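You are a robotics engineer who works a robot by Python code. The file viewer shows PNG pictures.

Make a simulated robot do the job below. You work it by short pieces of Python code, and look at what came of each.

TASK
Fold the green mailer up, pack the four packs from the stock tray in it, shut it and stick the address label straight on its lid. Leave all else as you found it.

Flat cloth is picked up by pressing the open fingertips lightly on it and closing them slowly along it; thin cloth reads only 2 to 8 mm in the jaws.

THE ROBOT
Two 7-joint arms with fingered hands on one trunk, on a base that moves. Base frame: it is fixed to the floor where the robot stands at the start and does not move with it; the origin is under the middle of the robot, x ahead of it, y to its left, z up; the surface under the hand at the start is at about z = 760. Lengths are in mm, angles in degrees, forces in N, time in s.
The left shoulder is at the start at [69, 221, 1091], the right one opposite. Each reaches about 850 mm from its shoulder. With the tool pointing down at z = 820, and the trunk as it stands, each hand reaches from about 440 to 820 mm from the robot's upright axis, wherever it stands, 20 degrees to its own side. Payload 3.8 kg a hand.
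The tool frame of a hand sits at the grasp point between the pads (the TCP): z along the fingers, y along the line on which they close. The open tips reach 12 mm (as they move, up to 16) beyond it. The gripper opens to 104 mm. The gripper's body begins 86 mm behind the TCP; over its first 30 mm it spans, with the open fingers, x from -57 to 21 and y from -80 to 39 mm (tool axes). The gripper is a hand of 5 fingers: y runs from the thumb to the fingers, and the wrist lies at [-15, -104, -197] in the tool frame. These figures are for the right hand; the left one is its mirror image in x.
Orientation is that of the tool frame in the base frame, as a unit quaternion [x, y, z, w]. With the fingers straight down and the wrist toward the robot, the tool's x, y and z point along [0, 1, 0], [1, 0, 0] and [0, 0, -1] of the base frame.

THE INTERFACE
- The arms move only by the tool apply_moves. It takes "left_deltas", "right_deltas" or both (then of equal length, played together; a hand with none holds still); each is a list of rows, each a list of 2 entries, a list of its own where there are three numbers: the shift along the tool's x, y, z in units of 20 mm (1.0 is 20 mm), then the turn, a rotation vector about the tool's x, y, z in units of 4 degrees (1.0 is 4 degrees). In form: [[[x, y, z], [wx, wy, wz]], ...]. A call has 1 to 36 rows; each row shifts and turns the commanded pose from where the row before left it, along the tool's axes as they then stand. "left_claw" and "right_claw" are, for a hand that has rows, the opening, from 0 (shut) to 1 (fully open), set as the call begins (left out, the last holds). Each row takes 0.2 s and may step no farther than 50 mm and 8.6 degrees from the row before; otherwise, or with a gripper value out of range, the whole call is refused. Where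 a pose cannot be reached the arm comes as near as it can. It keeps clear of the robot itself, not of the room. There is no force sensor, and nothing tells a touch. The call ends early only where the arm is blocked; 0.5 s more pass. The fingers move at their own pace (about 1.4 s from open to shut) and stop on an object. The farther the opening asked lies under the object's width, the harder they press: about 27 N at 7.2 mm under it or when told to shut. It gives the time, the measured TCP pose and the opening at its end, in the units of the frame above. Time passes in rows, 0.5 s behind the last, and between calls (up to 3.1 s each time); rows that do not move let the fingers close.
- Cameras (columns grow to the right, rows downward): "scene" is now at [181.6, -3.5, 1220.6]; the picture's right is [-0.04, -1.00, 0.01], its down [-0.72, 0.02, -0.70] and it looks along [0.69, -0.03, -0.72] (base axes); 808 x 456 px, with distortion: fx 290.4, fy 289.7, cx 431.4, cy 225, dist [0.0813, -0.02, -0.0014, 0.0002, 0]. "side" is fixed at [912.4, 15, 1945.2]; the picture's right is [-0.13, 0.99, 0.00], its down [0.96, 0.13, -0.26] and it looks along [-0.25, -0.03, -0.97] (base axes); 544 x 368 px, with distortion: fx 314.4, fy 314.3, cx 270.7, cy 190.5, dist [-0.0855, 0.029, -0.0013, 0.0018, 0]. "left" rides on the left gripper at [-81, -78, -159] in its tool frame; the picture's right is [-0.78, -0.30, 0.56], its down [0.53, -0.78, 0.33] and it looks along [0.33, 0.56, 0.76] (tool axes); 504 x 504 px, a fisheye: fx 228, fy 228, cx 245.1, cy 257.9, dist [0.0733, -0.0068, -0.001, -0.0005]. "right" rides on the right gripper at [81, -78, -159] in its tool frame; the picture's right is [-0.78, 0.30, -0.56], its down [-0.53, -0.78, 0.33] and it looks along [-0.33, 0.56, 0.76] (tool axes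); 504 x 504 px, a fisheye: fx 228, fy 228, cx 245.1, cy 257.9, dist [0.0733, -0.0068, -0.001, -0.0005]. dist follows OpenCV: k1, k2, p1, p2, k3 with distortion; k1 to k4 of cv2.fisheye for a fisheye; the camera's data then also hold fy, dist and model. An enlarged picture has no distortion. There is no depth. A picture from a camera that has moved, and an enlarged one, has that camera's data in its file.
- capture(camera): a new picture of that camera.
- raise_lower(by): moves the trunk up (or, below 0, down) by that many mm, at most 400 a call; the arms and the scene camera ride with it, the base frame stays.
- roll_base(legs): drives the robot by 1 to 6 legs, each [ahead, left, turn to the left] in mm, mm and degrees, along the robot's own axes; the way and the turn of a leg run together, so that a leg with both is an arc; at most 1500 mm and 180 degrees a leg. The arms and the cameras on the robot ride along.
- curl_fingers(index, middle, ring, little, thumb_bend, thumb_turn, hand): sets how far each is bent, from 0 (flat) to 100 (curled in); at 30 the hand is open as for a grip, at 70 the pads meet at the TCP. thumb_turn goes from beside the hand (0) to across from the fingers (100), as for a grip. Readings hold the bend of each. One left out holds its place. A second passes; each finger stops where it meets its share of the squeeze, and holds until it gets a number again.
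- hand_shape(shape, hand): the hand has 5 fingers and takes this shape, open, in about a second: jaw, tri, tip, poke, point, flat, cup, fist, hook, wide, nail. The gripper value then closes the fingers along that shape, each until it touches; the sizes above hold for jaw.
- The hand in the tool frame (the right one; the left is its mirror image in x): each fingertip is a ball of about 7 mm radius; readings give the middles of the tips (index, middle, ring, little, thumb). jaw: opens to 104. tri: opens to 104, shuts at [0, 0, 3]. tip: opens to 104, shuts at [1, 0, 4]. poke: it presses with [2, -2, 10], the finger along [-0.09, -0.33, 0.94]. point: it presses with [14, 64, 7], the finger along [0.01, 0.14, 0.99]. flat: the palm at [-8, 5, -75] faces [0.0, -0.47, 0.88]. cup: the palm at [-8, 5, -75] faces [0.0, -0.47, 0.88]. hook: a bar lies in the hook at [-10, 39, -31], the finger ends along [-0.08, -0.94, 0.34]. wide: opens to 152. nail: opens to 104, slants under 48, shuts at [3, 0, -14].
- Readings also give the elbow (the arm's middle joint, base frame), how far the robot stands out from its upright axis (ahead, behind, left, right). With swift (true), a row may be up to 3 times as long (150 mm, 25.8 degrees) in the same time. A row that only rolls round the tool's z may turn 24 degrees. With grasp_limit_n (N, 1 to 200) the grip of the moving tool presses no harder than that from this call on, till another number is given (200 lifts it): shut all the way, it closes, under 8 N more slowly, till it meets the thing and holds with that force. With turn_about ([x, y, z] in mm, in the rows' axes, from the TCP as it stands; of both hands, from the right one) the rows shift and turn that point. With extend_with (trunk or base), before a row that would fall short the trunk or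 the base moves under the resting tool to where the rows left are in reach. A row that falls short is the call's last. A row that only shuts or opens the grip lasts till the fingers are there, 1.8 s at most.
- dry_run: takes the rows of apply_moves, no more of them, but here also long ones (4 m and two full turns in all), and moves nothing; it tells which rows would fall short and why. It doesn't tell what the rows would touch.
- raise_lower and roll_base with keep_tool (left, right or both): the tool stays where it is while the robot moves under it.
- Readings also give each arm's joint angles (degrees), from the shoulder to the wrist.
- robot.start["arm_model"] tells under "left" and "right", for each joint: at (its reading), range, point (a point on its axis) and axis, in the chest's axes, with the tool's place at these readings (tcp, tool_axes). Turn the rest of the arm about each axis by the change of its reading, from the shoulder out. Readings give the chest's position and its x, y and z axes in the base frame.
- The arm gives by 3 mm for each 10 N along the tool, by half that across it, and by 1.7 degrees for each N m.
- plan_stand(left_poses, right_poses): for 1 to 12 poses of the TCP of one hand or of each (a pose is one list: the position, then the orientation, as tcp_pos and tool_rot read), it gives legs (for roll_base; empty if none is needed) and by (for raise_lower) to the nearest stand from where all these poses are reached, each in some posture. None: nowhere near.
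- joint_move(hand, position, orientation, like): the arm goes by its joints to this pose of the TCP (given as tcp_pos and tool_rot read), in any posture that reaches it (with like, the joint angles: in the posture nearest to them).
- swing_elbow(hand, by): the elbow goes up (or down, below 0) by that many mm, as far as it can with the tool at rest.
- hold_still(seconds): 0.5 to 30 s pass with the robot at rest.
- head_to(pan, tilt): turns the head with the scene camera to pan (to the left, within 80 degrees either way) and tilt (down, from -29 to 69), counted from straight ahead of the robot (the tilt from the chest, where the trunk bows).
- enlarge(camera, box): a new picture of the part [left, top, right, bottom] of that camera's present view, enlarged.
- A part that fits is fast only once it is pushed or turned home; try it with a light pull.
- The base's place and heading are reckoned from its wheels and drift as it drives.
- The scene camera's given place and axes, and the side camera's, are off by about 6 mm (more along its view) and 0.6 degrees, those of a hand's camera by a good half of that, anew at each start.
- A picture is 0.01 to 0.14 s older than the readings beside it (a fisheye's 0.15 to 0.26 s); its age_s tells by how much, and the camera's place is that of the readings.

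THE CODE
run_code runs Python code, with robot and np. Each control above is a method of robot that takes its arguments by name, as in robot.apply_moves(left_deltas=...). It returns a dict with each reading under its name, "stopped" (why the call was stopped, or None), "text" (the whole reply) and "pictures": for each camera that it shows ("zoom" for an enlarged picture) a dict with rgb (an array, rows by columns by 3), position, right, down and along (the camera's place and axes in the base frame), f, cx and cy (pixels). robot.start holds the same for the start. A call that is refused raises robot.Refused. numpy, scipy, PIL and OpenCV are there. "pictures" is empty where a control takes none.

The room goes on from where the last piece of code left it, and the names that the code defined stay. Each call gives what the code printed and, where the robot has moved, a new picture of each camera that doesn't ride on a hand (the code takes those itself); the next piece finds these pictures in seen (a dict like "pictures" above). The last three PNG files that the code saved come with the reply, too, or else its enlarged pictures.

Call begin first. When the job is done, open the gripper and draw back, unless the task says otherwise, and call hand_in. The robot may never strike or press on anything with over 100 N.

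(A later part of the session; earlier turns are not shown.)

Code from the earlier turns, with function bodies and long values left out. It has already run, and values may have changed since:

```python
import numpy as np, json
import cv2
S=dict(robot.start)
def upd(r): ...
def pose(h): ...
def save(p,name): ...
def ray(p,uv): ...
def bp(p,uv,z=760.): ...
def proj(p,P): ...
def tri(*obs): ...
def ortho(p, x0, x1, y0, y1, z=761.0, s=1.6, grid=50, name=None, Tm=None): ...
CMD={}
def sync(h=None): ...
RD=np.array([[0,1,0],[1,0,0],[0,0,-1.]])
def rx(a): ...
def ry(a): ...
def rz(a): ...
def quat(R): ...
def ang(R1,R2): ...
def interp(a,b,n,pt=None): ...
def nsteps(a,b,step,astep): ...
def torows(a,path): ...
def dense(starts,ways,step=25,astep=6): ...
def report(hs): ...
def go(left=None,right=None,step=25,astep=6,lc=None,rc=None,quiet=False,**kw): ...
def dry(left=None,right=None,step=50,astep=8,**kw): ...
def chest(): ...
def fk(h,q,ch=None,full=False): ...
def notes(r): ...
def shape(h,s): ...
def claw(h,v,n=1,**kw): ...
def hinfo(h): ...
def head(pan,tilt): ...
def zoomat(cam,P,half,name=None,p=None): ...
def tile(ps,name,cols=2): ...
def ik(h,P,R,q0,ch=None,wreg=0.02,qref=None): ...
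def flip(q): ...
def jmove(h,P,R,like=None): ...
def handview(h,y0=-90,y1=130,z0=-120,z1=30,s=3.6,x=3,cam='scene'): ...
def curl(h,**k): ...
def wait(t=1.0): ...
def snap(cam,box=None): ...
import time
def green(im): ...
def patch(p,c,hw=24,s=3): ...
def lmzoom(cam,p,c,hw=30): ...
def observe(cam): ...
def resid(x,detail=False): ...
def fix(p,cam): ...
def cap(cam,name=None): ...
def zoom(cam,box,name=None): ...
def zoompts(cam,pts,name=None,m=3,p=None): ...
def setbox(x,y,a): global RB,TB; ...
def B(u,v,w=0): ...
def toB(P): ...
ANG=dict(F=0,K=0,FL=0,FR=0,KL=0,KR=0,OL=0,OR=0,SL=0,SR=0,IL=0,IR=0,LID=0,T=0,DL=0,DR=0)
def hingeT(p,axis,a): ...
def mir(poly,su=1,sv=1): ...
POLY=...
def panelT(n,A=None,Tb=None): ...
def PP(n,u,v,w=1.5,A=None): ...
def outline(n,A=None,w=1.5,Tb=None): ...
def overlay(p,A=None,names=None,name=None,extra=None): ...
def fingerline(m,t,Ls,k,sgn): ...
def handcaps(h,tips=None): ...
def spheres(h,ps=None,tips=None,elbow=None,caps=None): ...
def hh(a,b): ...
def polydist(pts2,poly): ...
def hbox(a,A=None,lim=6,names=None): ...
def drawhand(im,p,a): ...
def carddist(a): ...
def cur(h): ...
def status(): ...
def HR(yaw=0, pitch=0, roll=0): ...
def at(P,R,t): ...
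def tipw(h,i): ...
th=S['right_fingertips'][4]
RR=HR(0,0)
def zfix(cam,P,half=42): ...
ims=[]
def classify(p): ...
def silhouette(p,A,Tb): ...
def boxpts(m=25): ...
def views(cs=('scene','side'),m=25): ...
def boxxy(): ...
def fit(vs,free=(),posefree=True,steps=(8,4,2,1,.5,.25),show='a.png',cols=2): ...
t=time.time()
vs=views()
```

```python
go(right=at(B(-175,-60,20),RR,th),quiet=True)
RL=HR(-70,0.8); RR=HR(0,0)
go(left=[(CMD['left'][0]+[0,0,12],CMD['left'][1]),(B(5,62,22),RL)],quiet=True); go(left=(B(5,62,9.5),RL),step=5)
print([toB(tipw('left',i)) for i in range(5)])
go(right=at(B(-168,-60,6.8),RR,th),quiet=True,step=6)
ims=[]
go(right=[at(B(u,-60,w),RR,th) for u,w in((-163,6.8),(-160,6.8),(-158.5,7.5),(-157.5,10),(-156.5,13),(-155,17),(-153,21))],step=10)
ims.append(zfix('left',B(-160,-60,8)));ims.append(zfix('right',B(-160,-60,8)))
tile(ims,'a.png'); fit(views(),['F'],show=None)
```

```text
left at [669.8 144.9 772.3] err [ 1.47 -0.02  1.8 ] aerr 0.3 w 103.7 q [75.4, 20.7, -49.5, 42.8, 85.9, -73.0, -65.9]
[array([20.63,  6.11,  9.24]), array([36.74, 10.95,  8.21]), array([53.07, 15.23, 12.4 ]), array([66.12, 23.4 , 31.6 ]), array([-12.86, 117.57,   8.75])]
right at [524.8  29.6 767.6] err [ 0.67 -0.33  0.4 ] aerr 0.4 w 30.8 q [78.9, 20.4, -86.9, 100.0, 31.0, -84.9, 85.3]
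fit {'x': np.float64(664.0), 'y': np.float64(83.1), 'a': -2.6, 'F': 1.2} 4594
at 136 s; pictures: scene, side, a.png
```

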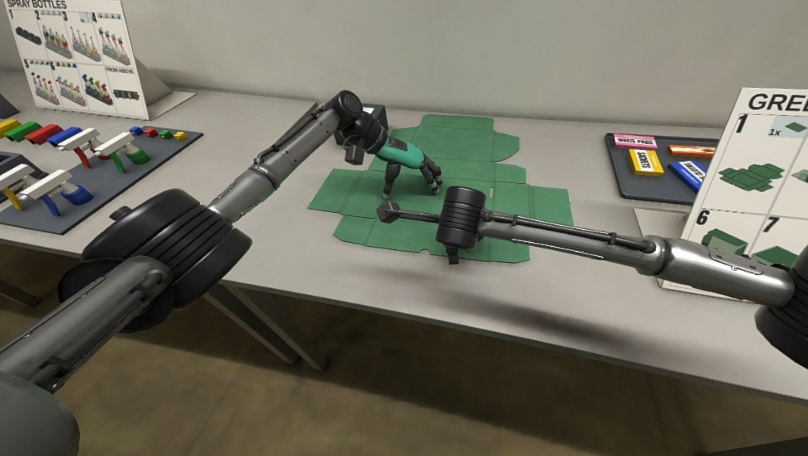

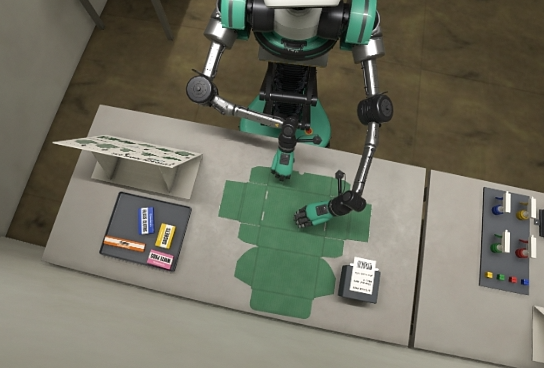

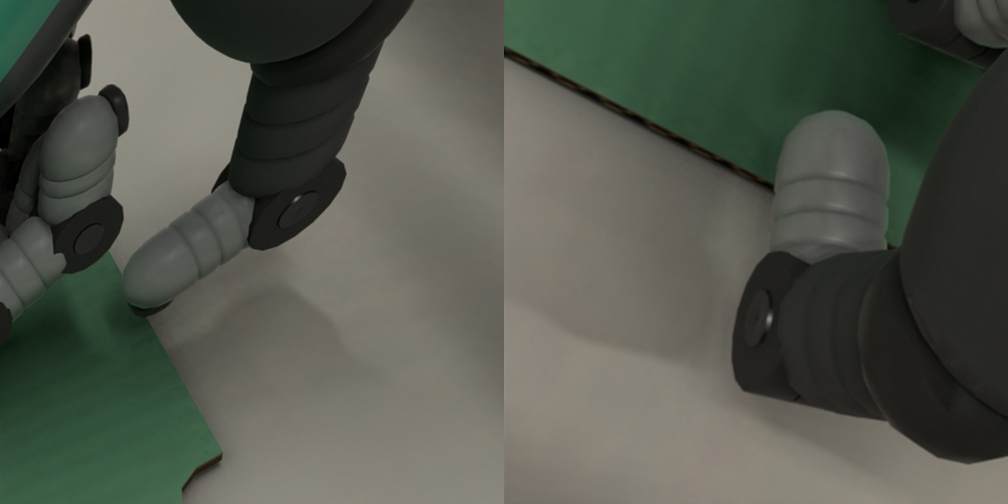

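```python
ANG['F']=0
go(right=at(B(-180,-60,50),RR,th),quiet=True)
shape('right','tip'); claw('right',1.0); wait(1); curl('right',index=100); wait(1.5); hinfo('right')
tp=S['right_fingertips'][4]; RR=HR(0,10)
go(left=(CMD['left'][0]+[0,0,-3.5],CMD['left'][1]),step=5)
go(right=[at(B(-172,-50,40),RR,tp),at(B(-172,-50,12),RR,tp)],quiet=True)
for w in(8,6,4,6.5):
    go(right=at(B(-170,-50,w),RR,tp),quiet=True); print(w,toB(tipw('right',4)))
ims=[]
go(right=[at(B(u,-50,w),RR,tp) for u,w in((-164,6.5),(-161,6.5),(-160,7.5),(-159.3,10),(-158.6,13),(-158,16))],step=10)
ims.append(zfix('left',B(-160,-50,8)));ims.append(zfix('right',B(-160,-50,8)))
tile(ims,'a.png'); fit(views(),['F'],show=None)
```

```text
right fingers w 33.7 bend [83.0, 93.0, 95.0, 96.0, 34.0, 100.0] tips [[3.9, -17.5, -20.9], [-9.1, -3.9, -46.9], [-25.0, -6.9, -54.2], [-37.3, -7.7, -61.3], [0.1, -61.0, 0.9]]
left at [668.6 144.3 772.2] err [ 0.27 -0.62  5.2 ] aerr 0.8 w 100.9 q [75.0, 21.0, -49.1, 43.2, 86.0, -72.6, -66.3]
8 [-170.91  -50.52    7.9 ]
6 [-169.94  -50.47    6.17]
4 [-170.91  -49.71    5.55]
6.5 [-170.    -49.48    5.97]
right at [564.3  36.4 788.1] err [ 0.51 -1.01 -0.38] aerr 0.3 w 66.2 q [81.2, 18.9, -88.9, 97.6, 22.7, -81.8, 86.6]
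fit {'x': np.float64(665.0), 'y': np.float64(82.6), 'a': -2.4, 'F': -0.2} 4719
at 150 s; pictures: scene, side, a.png
```

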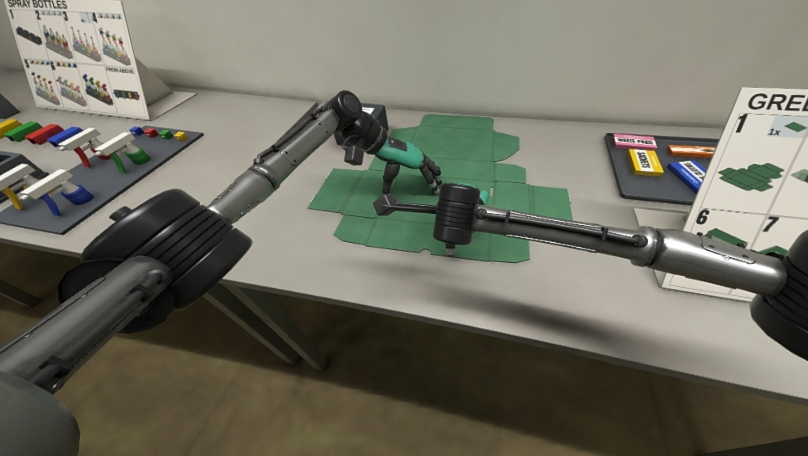

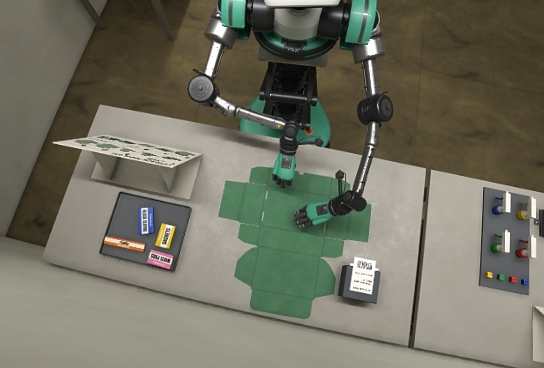

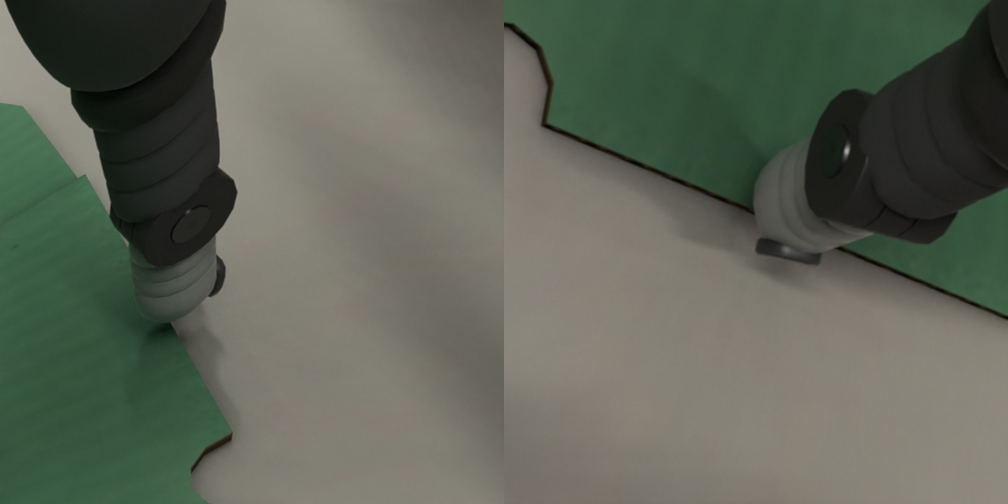

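```python
ANG['F']=0
go(right=[at(B(-175,-60,80),RR,tp),([480,-150,900],rz(10)@RD)],quiet=True)
sd=cap('side')
z=zoompts('side',[[300,-250,760],[480,-250,760],[300,620,760],[480,620,760]])
ortho(z,300,500,-250,620,z=760,s=1.8,grid=50,name='a.png')
z=zoompts('side',[[780,220,760],[1020,220,760],[780,460,840],[1020,460,840]])
ortho(z,780,1020,220,460,z=760,s=2.5,grid=20,name='b.png')
zoomat('right',[150,0,500],200,'c.png')
```

```text
at 156 s; pictures: scene, side, a.png, b.png, c.png
```

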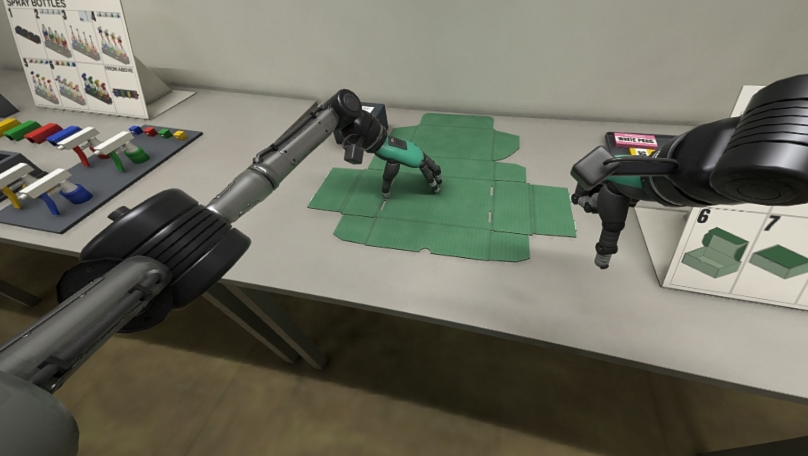

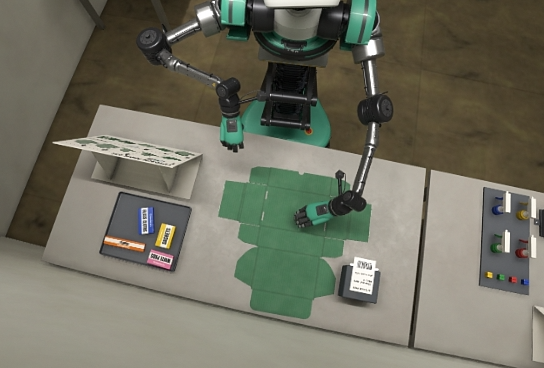

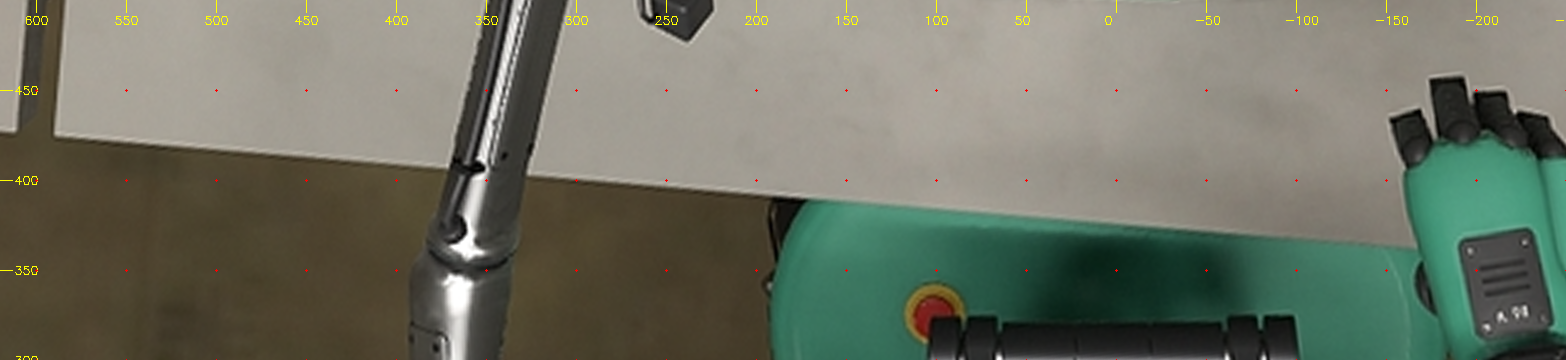

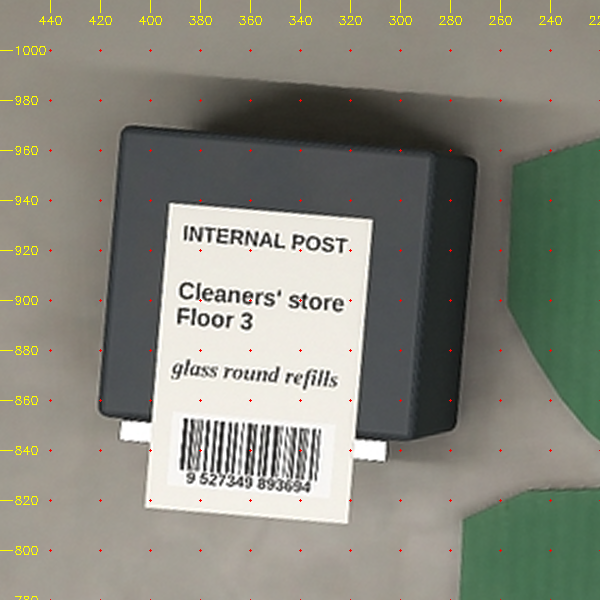

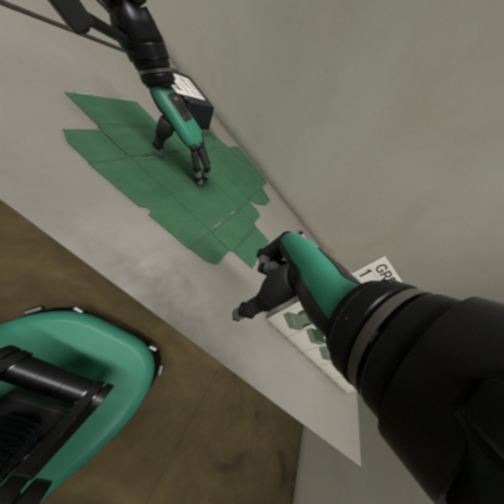

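```python
def carry(ps,T0,T1):
    D=T1@np.linalg.inv(T0); return (D[:3,:3]@ps[0]+D[:3,3],D[:3,:3]@ps[1])
def Tof(x,y,a):
    T=np.eye(4);T[:3,:3]=rz(a);T[:3,3]=[x,y,761];return T
go(left=(CMD['left'][0]+[0,0,2],CMD['left'][1]),quiet=True)
T0=TB.copy(); l0=CMD['left']
go(left=[carry(l0,T0,Tof(640,82,-3.5)),carry(l0,T0,Tof(600,82,-4.66))],step=8)
setbox(600,82,-4.66); fit(views())
```

```text
left at [606.7 142.6 772.8] err [ 0.94 -1.54  3.8 ] aerr 0.8 w 92.8 q [64.4, 33.6, -47.8, 71.4, 85.2, -72.2, -54.7]
fit {'x': np.float64(663.5), 'y': np.float64(82.8), 'a': -2.3} 5203
at 161 s; pictures: scene, side, a.png
```

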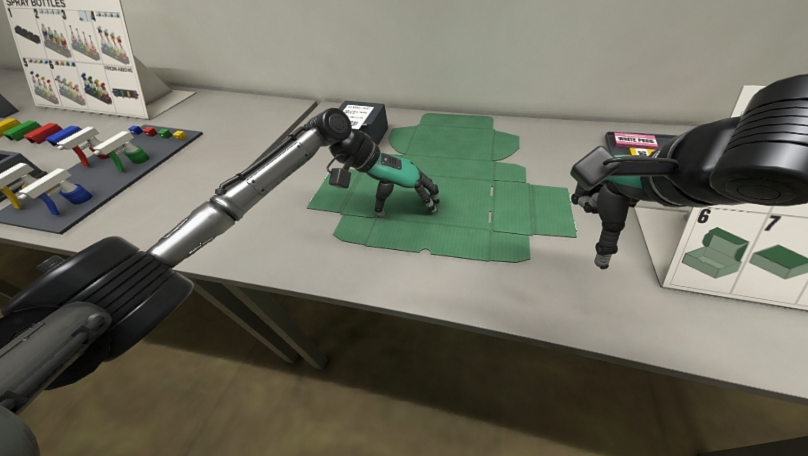

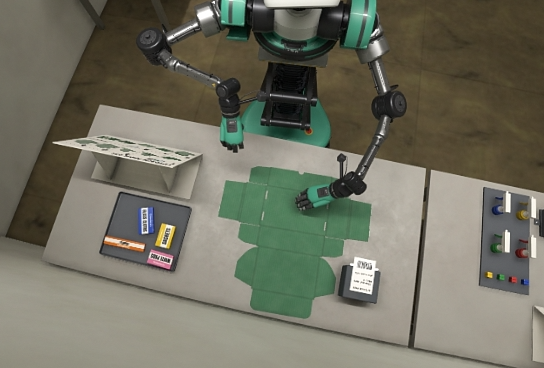

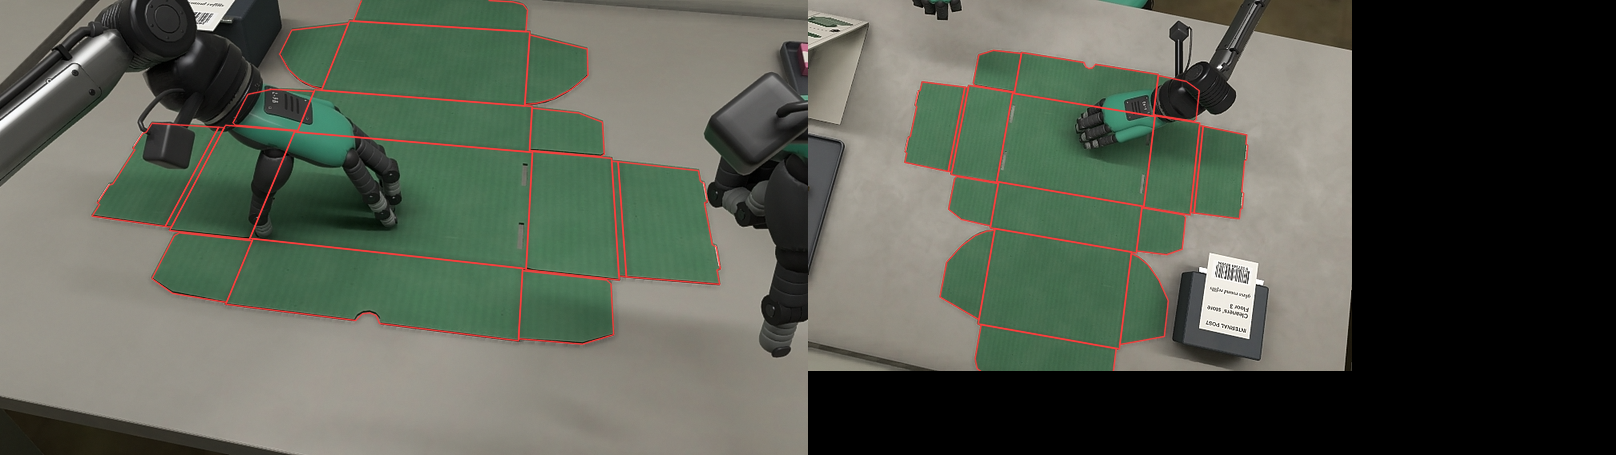

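```python
go(left=(CMD['left'][0]+[0,0,80],CMD['left'][1]),quiet=True)
shape('left','point'); shape('right','point'); wait(1.5); hinfo('left'); hinfo('right')
tl=S['left_fingertips'][0]; tr=S['right_fingertips'][0]
RL=HR(-15,0);RR=HR(20,0)
def planq(h,ps,q=None):
    q,e1,e2=ik(h,ps[0],ps[1],S[h+'_joint angles'] if q is None else q,wreg=0.05); return q,fk(h,q,full=True)[2][3],e1
for h,ps in(('left',at(B(100,208,6),RL,tl)),('right',at(B(100,-208,6),RR,tr))):
    q,el,e=planq(h,ps); a=spheres(h,ps,elbow=el); print(h,ps[0],q,e,carddist(a),hbox(a,lim=15))
dry(left=[at(B(100,208,60),RL,tl),at(B(100,208,6),RL,tl)],right=[at(B(100,-208,60),RR,tr),at(B(100,-208,6),RR,tr)])
```

```text
left point w 96.1 bend [29.0, 100.0, 100.0, 100.0, 99.0, 87.0] tips [[-13.8, 62.9, 0.1], [10.3, -6.3, -57.4], [25.0, -9.0, -63.0], [37.5, -10.1, -66.6], [-19.0, 30.8, -26.4]]
right point w 96.1 bend [29.0, 100.0, 100.0, 100.0, 98.0, 87.0] tips [[14.4, 63.0, -0.5], [-9.2, -7.2, -56.9], [-24.2, -9.0, -61.7], [-37.2, -8.7, -66.9], [17.7, 31.6, -27.8]]
left [715.75 318.46 767.1 ] [ 70.14  36.03 -47.58  52.04  64.95 -54.36 -13.62] 0.016723721572837098 (553.2, 'cam') [('KL', 'idx2', 2.7), ('KL', 'idx1', 14.9), ('OL', 'idx2', 11.6), ('table', 'idx2', -1.2)]
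right [ 699.5  -161.96  766.5 ] [ 81.17  33.48 -77.35  66.91  62.09 -48.61  19.61] 0.10720656916555962 (58.5, 'fore') [('KR', 'idx2', 2.7), ('OR', 'idx2', 11.6), ('table', 'idx2', -1.2)]
every row is in reach
left fingertips at the last pose, as now bent (base frame): [[772.0, 286.0, 767.0], [712.0, 330.0, 825.0], [715.0, 345.0, 830.0], [717.0, 356.0, 834.0], [740.0, 292.0, 794.0]]
right fingertips at the last pose, as now bent (base frame): [[755.0, -130.0, 766.0], [696.0, -174.0, 823.0], [699.0, -189.0, 828.0], [702.0, -200.0, 833.0], [724.0, -136.0, 793.0]]
at 169 s; pictures: scene, side
```

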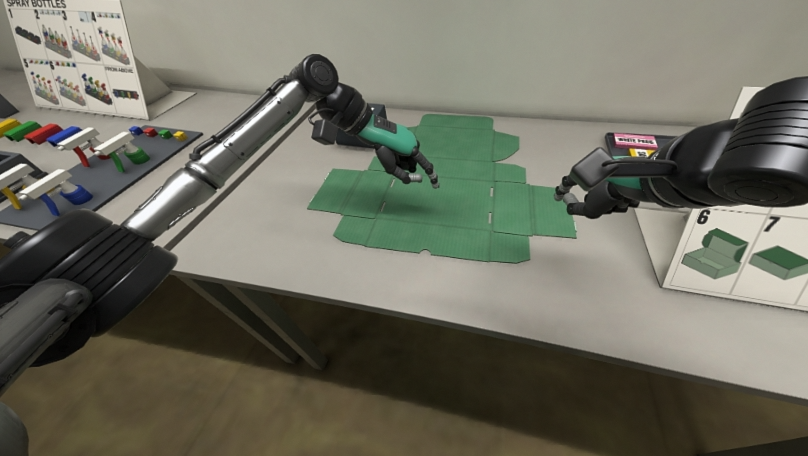

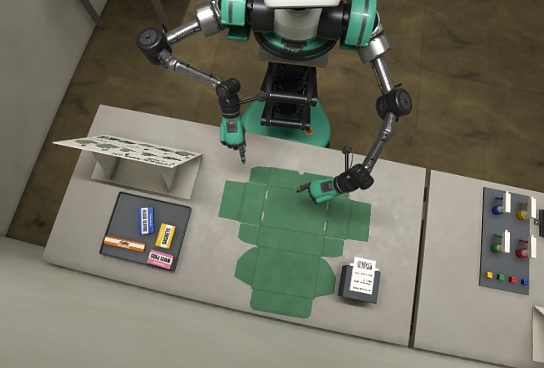

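```python
go(left=[at(B(100,208,70),RL,tl),at(B(100,208,12),RL,tl)],right=[at(B(100,-208,70),RR,tr),at(B(100,-208,12),RR,tr)],quiet=True)
go(left=[at(B(100,207,5.5),RL,tl),at(B(87,205,5.5),RL,tl)],right=[at(B(100,-207,5.5),RR,tr),at(B(87,-205,5.5),RR,tr)],step=5)
print(toB(tipw('left',0)),toB(tipw('right',0)))
T0=TB.copy(); l0=CMD['left']; r0=CMD['right']
T1=Tof(600,82,-4.66)
go(left=carry(l0,T0,T1),right=carry(r0,T0,T1),step=8)
setbox(600,82,-4.66); fit(views()); print(toB(tipw('left',0)),toB(tipw('right',0)))
```

```text
left at [702.1 316.1 766.5] err [-0.55  0.12 -0.1 ] aerr 0.3 w 96.1 q [67.4, 39.0, -46.8, 58.5, 64.0, -55.0, -10.2]
right at [ 686.8 -159.4  766.8] err [ 0.17 -0.96  0.8 ] aerr 0.2 w 96.1 q [81.1, 35.7, -78.1, 71.5, 60.7, -49.2, 22.8]
[ 86.47 205.13   5.58] [  87.2  -205.94    6.37]
left at [651.  312.6 766.5] err [ 2.22 -0.81 -0.1 ] aerr 0.3 w 96.1 q [59.4, 50.0, -47.1, 77.0, 65.4, -54.1, -3.5]
right at [ 612.1 -159.7  767.2] err [-1.01  0.24  1.2 ] aerr 0.5 w 96.1 q [77.8, 47.7, -79.6, 94.5, 50.4, -52.8, 40.1]
fit {'x': np.float64(605.2), 'y': np.float64(82.0), 'a': -3.8} 6483
[ 86.33 202.91   5.73] [  78.66 -208.17    6.26]
at 176 s; pictures: scene, side, a.png
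```

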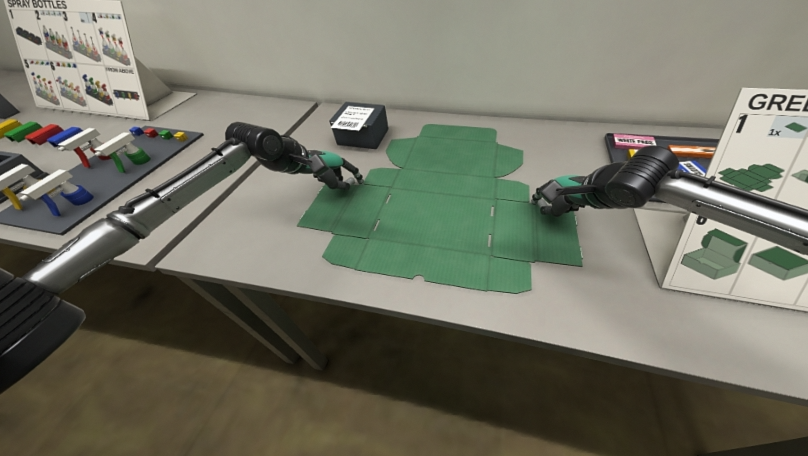

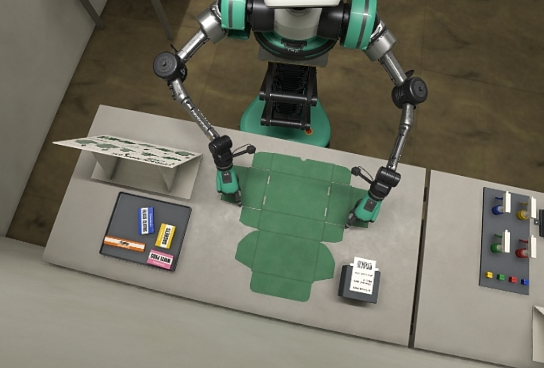

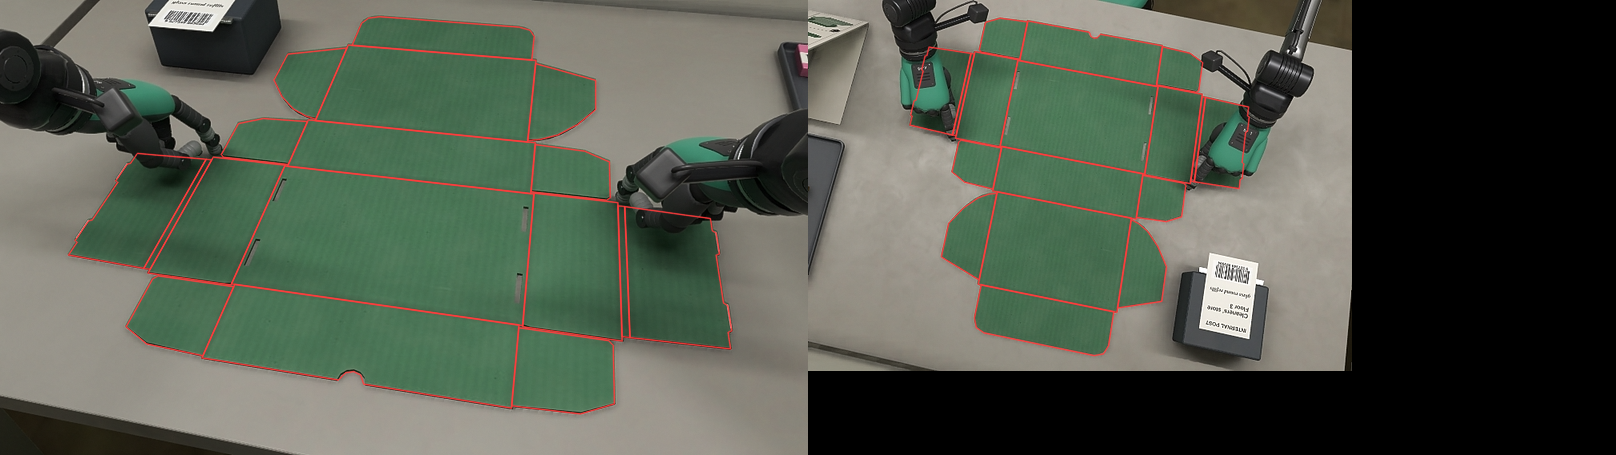

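```python
T0=TB.copy(); l0=CMD['left']; r0=CMD['right']
Ts=[Tof(540,100,-4.66),Tof(492,130,-4.66)]
go(left=[carry(l0,T0,T) for T in Ts],right=[carry(r0,T0,T) for T in Ts],step=8)
setbox(492,130,-4.66); fit(views()); print(toB(tipw('left',0)),toB(tipw('right',0)))
```

```text
left at [539.7 360.3 766.1] err [ 0.64 -0.42 -0.5 ] aerr 0.3 w 0.0 q [41.9, 75.1, -42.3, 100.5, 75.5, -44.3, -0.5]
right at [ 495.4 -112.2  767.5] err [-0.77 -0.16  1.5 ] aerr 0.6 w 0.1 q [72.6, 54.4, -81.1, 121.1, 35.6, -64.0, 60.6]
fit {'x': np.float64(508.5), 'y': np.float64(111.2), 'a': -1.3} 6446
[ 79.69 215.48   4.92] [  49.45 -194.18    6.79]
at 180 s; pictures: scene, side, a.png
```

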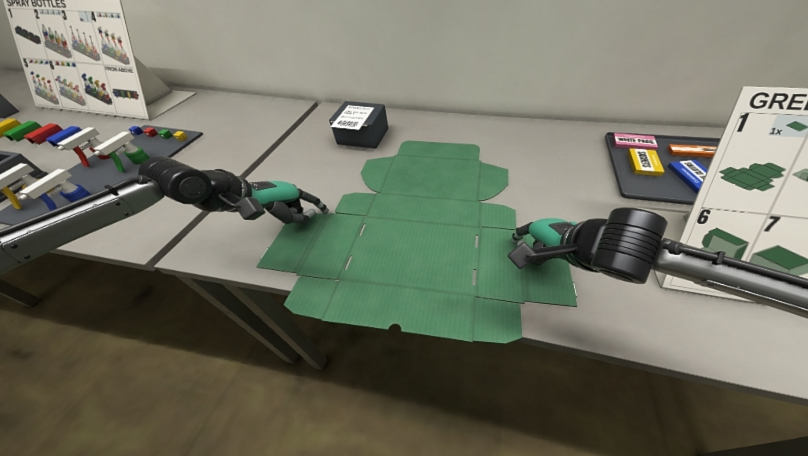

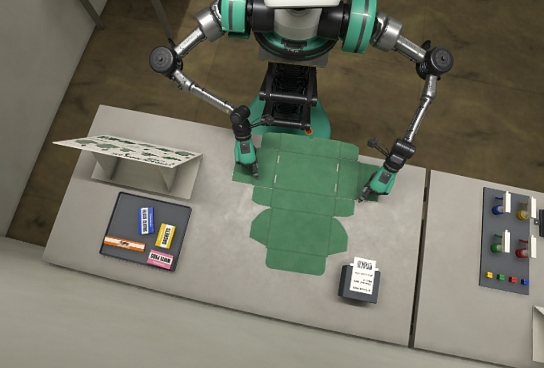

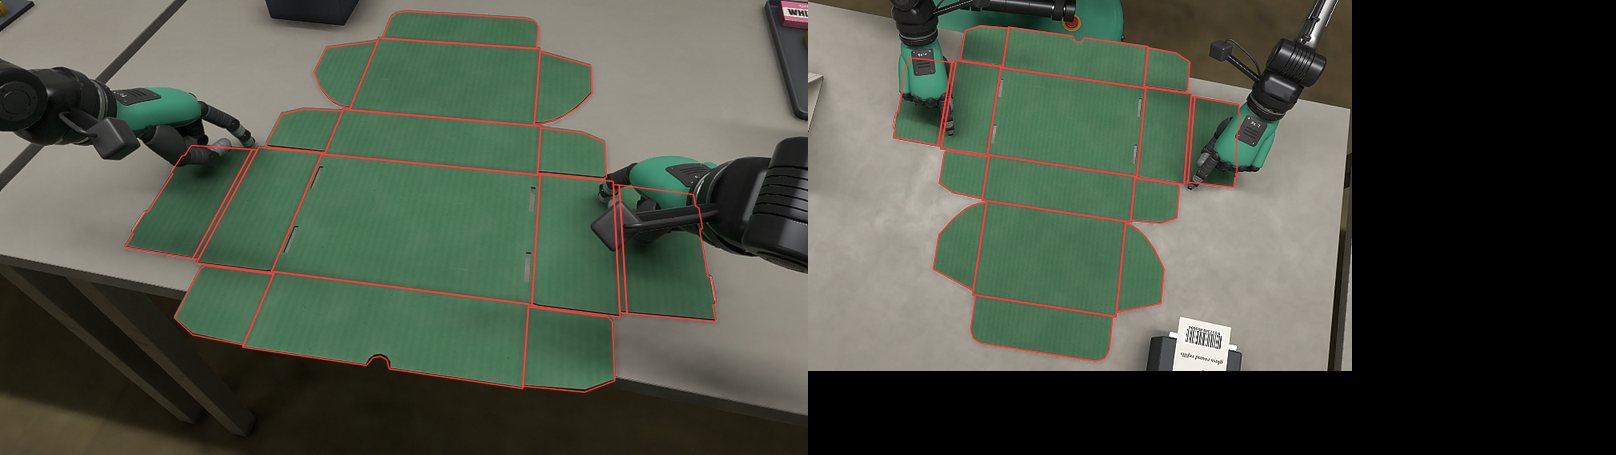

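```python
go(left=(CMD['left'][0]+[0,0,130],CMD['left'][1]),right=(CMD['right'][0]+[0,0,130],CMD['right'][1]),quiet=True)
vs=views(('side',)); fit(vs,show=None); Tside=TB.copy()
def roll(legs,**kw):
    r=upd(robot.roll_base(legs=legs,**kw)); sync(); print(r['stopped'],notes(r),S['robot x, y, heading'],S['chest position'])
roll([[-60,130,0]])
head(0,45); wait(.5)
vs=views(('scene',)); fit(vs,show=None); Tsc=TB.copy()
vs=views(('side',)); fit(vs,show=None); print(Tside,TB)
```

```text
fit {'x': np.float64(507.0), 'y': np.float64(111.0), 'a': -1.2} 3218
None [] [-63.4, 128.1, -0.2] [-29.0, 128.6, 1098.2]
fit {'x': np.float64(507.0), 'y': np.float64(111.8), 'a': -1.2} 4046
fit {'x': np.float64(507.0), 'y': np.float64(110.8), 'a': -1.1} 2751
[[  1.     0.02   0.   507.  ]
 [ -0.02   1.    -0.   111.  ]
 [ -0.     0.     1.   761.  ]
 [  0.     0.     0.     1.  ]] [[  1.     0.02   0.   507.  ]
 [ -0.02   1.    -0.   110.75]
 [ -0.     0.     1.   761.  ]
 [  0.     0.     0.     1.  ]]
at 186 s; pictures: scene, side, 466_zoom.png, 471_zoom.png, 473_zoom.png
```

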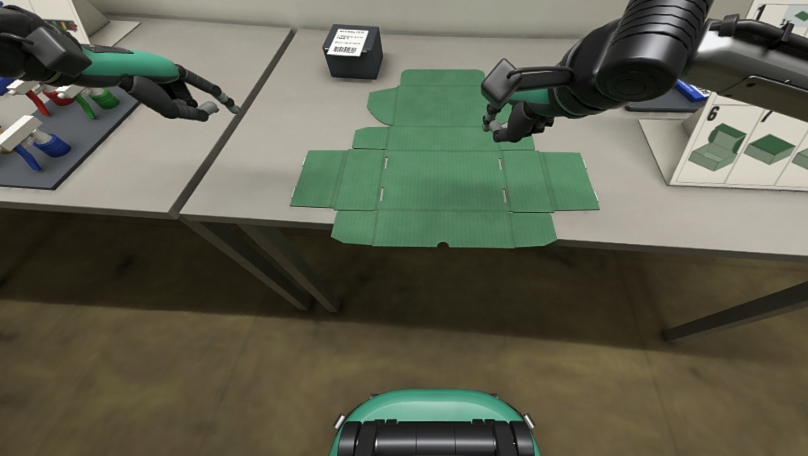

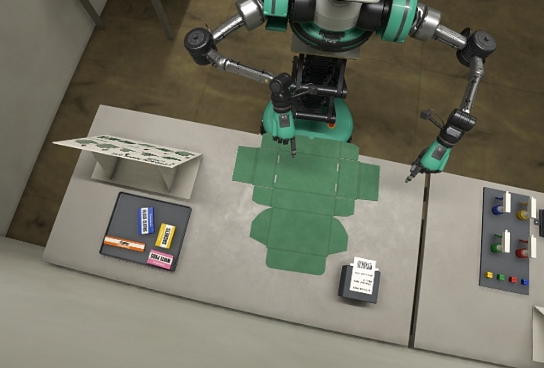

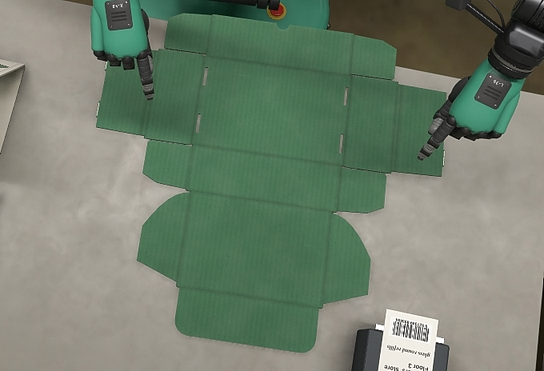

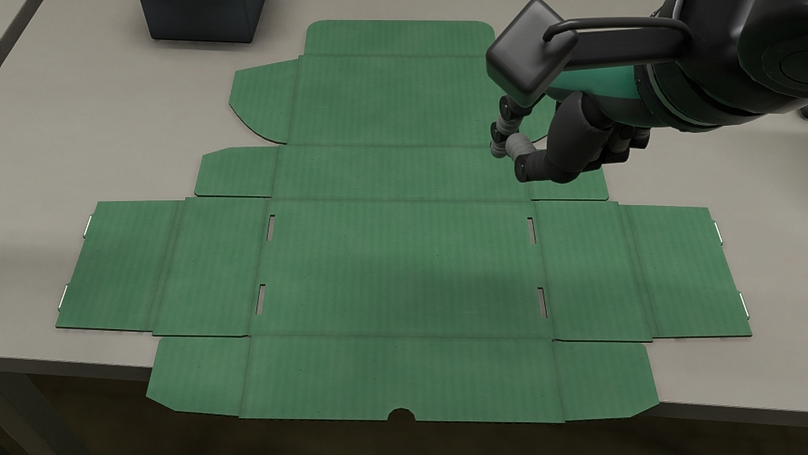

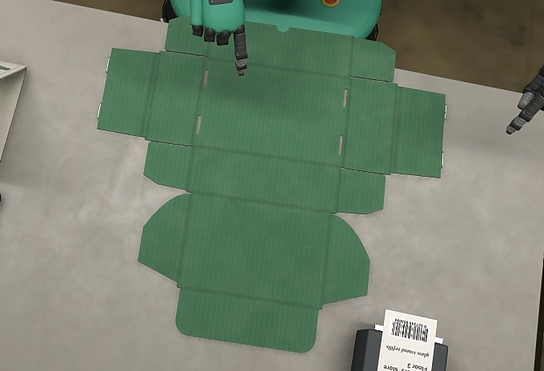

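```python
setbox(507,111.5,-1.2)
shape('left','jaw'); claw('left',1.0); shape('right','nail'); claw('right',0.25); wait(1.5); curl('right',index=100); wait(2); hinfo('left'); hinfo('right')
th=S['right_fingertips'][4]
RL=HR(-75,0.8)
go(left=[(B(15,65,120),RL),(B(15,65,22),RL)],quiet=True); go(left=(B(15,65,9),RL),step=5)
RR=HR(15,18)
def Fpt(a,r=66,v=-55,off=9):
    a=np.radians(a); return B(-79.3-r*np.cos(a)-off*np.sin(a),v,1.5+r*np.sin(a)-off*np.cos(a))
q=None
for a in(-4,20,45,70,90,110,130,145):
    ps=at(Fpt(a),RR,th); q,el,e=planq('right',ps,q); s=spheres('right',ps,elbow=el); A=dict(ANG,F=max(a,0))
    print(a,q,hh(s,cur('left')),hbox(s,A),hbox(cur('left'),A,names=['F','FL']))
```

```text
left jaw w 95.4 bend [31.0, 30.0, 30.0, 30.0, 35.0, 97.0] tips [[-6.0, 59.7, 3.1], [11.6, 58.8, 4.1], [26.8, 60.1, -0.6], [43.6, 57.4, -19.5], [-0.6, -59.7, 1.2]]
right fingers w 30.8 bend [100.0, 93.0, 95.0, 96.0, 50.0, 99.0] tips [[6.5, -6.5, -58.1], [-9.0, -4.1, -46.9], [-24.9, -6.9, -55.9], [-35.8, -7.9, -60.5], [2.1, -20.7, -14.8]]
left at [523.6 175.7 772.9] err [ 0.24 -0.47  2.9 ] aerr 0.4 w 95.2 q [64.1, 26.6, -52.1, 77.7, 77.7, -68.8, -42.0]
-4 [ 58.99  52.85 -87.78 130.92  -5.42 -66.74  81.76] (123.6, 'mid0', 'idx1') [('F', 'mid1', 1.5), ('F', 'mid2', 2.3), ('F', 'th2', 2.5), ('F', 'th1', 3.9), ('F', 'ring1', 5.8), ('table', 'th2', -20.1)] [('table', 'th2', 1.6)]
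20 [ 61.41  53.88 -85.98 134.38  -1.05 -69.14  79.75] (124.4, 'mid0', 'idx1') [('F', 'th2', -0.5)] [('table', 'th2', 1.6)]
45 [ 64.69  54.05 -83.45 135.27   4.83 -70.1   77.32] (116.0, 'mid0', 'idx0') [('F', 'th2', -0.5)] [('table', 'th2', 1.6)]
70 [ 67.87  53.32 -81.11 133.16  10.4  -69.29  74.75] (100.8, 'idx0', 'palm') [('F', 'th2', -0.5)] [('table', 'th2', 1.6)]
90 [ 69.8   52.15 -79.89 129.67  13.68 -67.49  72.76] (85.7, 'idx0', 'palm') [('F', 'th2', -0.5)] [('table', 'th2', 1.6)]
110 [ 70.94  50.59 -79.38 125.16  15.54 -64.95  71.08] (71.7, 'idx0', 'idx0') [('F', 'th2', -0.5)] [('table', 'th2', 1.6)]
130 [ 71.23  48.8  -79.5  120.22  15.99 -61.97  69.94] (59.5, 'idx0', 'idx0') [('F', 'th2', -0.5)] [('table', 'th2', 1.6)]
145 [ 70.89  47.44 -79.87 116.58  15.47 -59.63  69.57] (52.3, 'idx0', 'idx0') [('F', 'th2', -0.5)] [('F', 'th1', 4.1), ('table', 'th2', 1.6)]
at 200 s; pictures: scene, side
```

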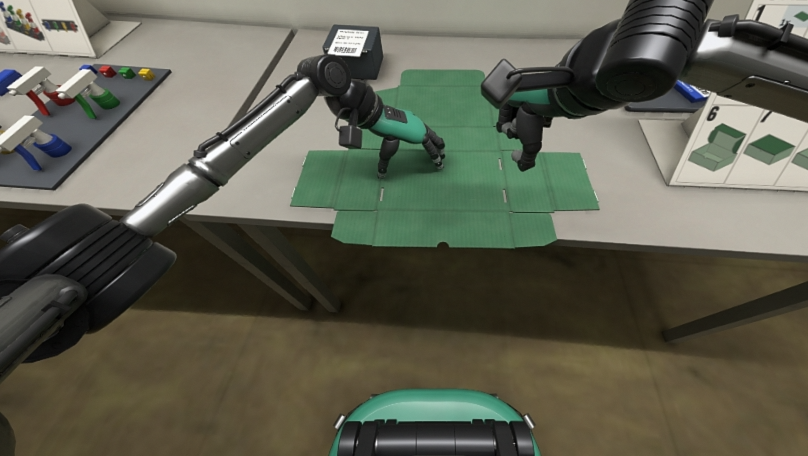

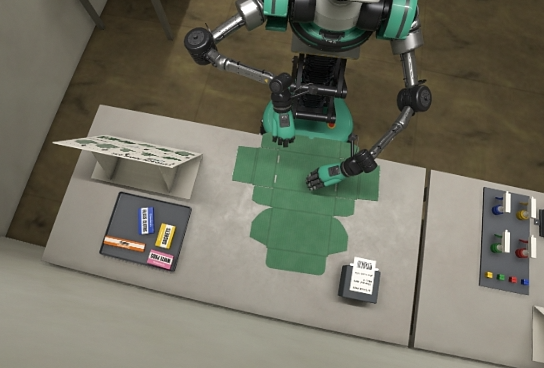

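```python
RR=HR(15,22)
go(right=[at(B(-200,-55,90),RR,th),at(B(-185,-55,-10.5),RR,th)],quiet=True)
go(right=[at(B(-147,-55,-10.5),RR,th)],step=10)
go(right=[at(Fpt(a),RR,th) for a in range(0,46,5)],step=10)
ANG['F']=45; fit(views(),['F','FL','FR','OL','OR','K'])
print(toB(tipw('right',4)),toB(Fpt(45)))
```

```text
NOTE None ['right hand out of reach, approached as far as the arm can: row 4 (row 4: joint 4 at its end (1 is at the shoulder); short by 12.0 mm and 2.0 degrees)']
right at [375.6  46.2 866.4] err [ 30.19 -18.05 121.87] aerr 9.2 w 30.8 q [75.4, 58.8, -77.3, 143.9, 26.9, -77.3, 72.4]
right at [380.2  63.7 754.8] err [-3.2   0.25 10.27] aerr 0.9 w 27.1 q [60.9, 53.8, -90.9, 133.1, -9.9, -67.6, 84.4]
right at [399.2  62.  796.4] err [ 1.13 -1.14 -0.44] aerr 0.4 w 30.7 q [64.6, 54.8, -86.1, 136.0, -1.7, -69.3, 80.2]
fit {'x': np.float64(507.5), 'y': np.float64(111.5), 'a': -1.3, 'F': 5.0, 'FL': 0.0, 'FR': 0.0, 'OL': 0.2, 'OR': 0.2, 'K': 0.0} 5776
[-132.03  -56.8    41.15] [-132.33  -55.     41.81]
at 210 s; pictures: scene, side, a.png
```

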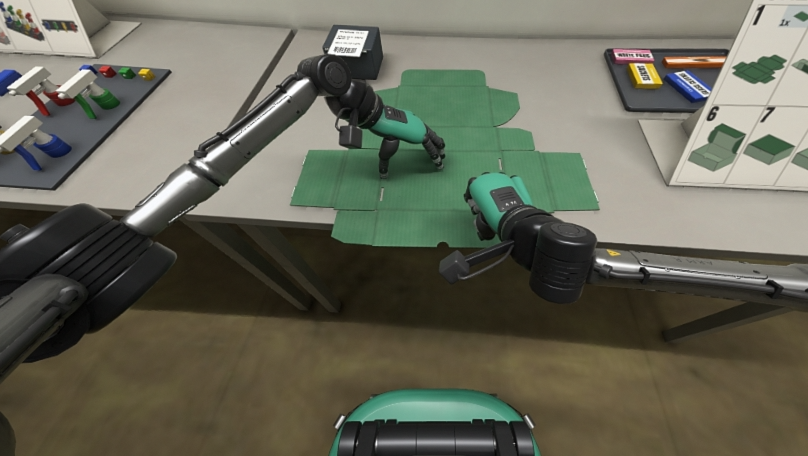

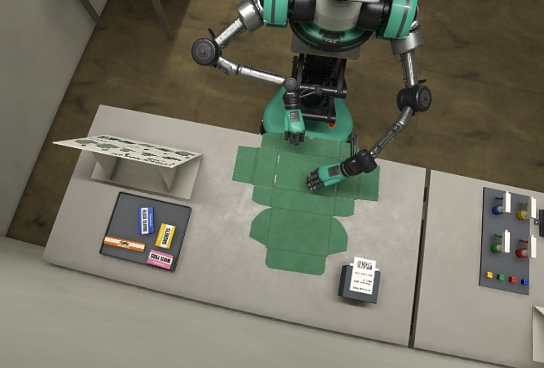

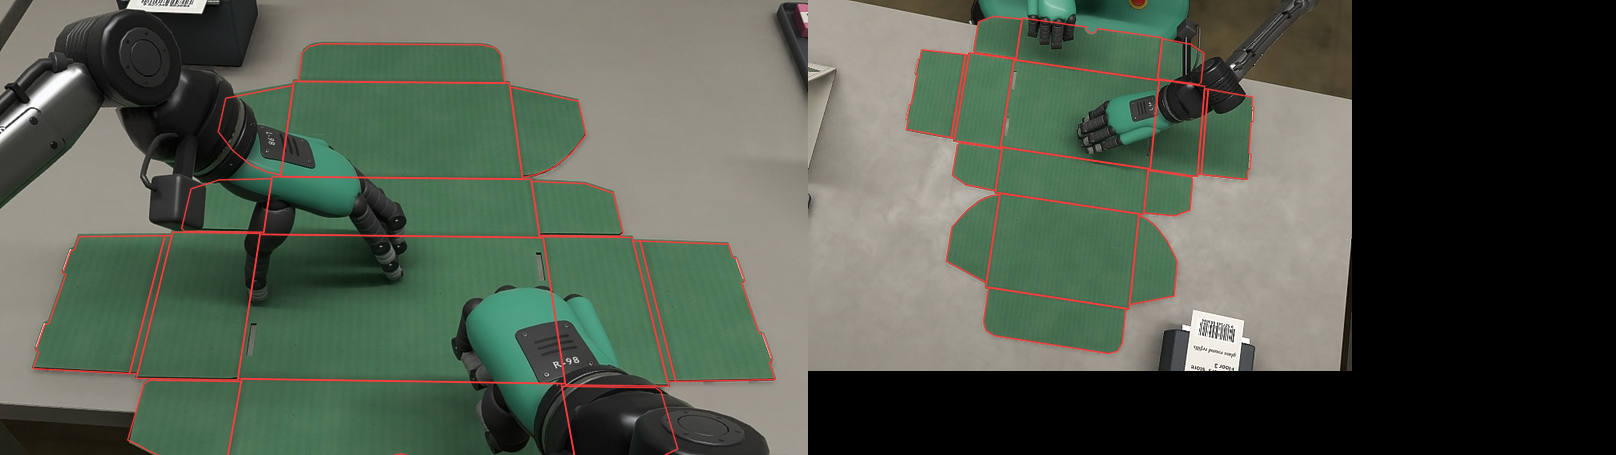

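```python
ANG.update(F=0,OL=0,OR=0)
_go=go
def go(*a,**k):
    if not _go(*a,**k): raise RuntimeError('move fell short or was stopped')
    return True
RR=HR(10,18)
w=[at(B(-172,-55,30),RR,th),at(B(-172,-55,-10),RR,th),at(B(-147,-55,-10),RR,th)]
dry(right=w)
for ps in w: print(planq('right',ps)[0])
```

```text
every row is in reach
right fingertips at the last pose, as now bent (base frame): [[360.0, 63.0, 796.0], [368.0, 49.0, 787.0], [365.0, 32.0, 793.0], [364.0, 21.0, 799.0], [360.0, 58.0, 751.0]]
[ 61.3   52.1  -87.58 139.81  -3.22 -80.52  83.63]
[ 57.66  51.08 -90.4  134.77  -9.46 -76.74  86.28]
[ 59.5   50.27 -88.8  131.22  -6.29 -73.84  85.22]
at 212 s; pictures: scene, side
```

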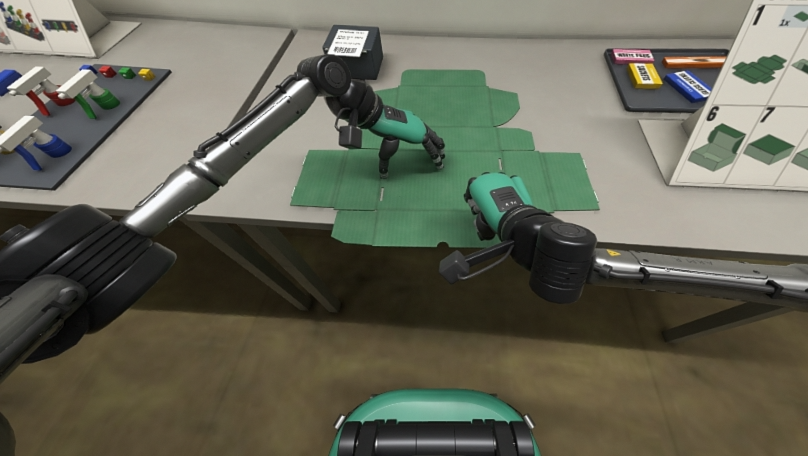

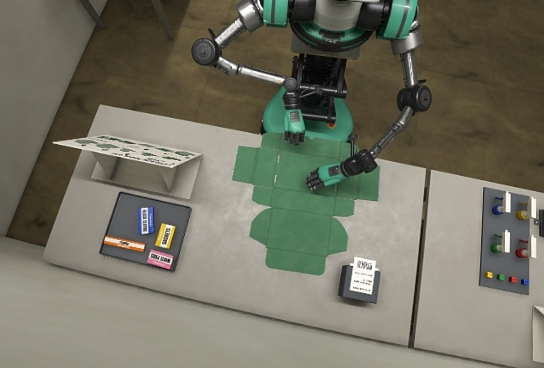

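```python
RR=HR(10,21)
go(right=[at(B(-172,-55,30),RR,th),at(B(-172,-55,-10),RR,th),at(B(-147,-55,-10),RR,th)],step=12)
i1=zoomat('right',tipw('right',4),70)
go(right=[at(Fpt(a),RR,th) for a in range(0,46,5)],step=10)
i2=zoomat('right',tipw('right',4),110)
tile([i1,i2],'b.png')
ANG['F']=45; fit(views(),['F','FL','FR'])
print(toB(tipw('right',4)),toB(Fpt(45)))
```

```text
right at [386.2  59.8 745.2] err [ 2.27 -1.75  0.6 ] aerr 0.3 w 30.7 q [59.3, 50.9, -90.5, 131.3, -11.4, -73.1, 87.4]
right at [398.   58.3 795. ] err [-0.59 -2.91 -1.41] aerr 0.4 w 33.1 q [64.8, 52.0, -86.6, 135.3, -2.1, -75.6, 83.2]
fit {'x': np.float64(510.8), 'y': np.float64(109.5), 'a': -0.3, 'F': 25.2, 'FL': 10.8, 'FR': 14.5} 9731
[-139.27  -56.08   39.19] [-132.33  -55.     41.81]
at 220 s; pictures: scene, side, b.png, a.png
```

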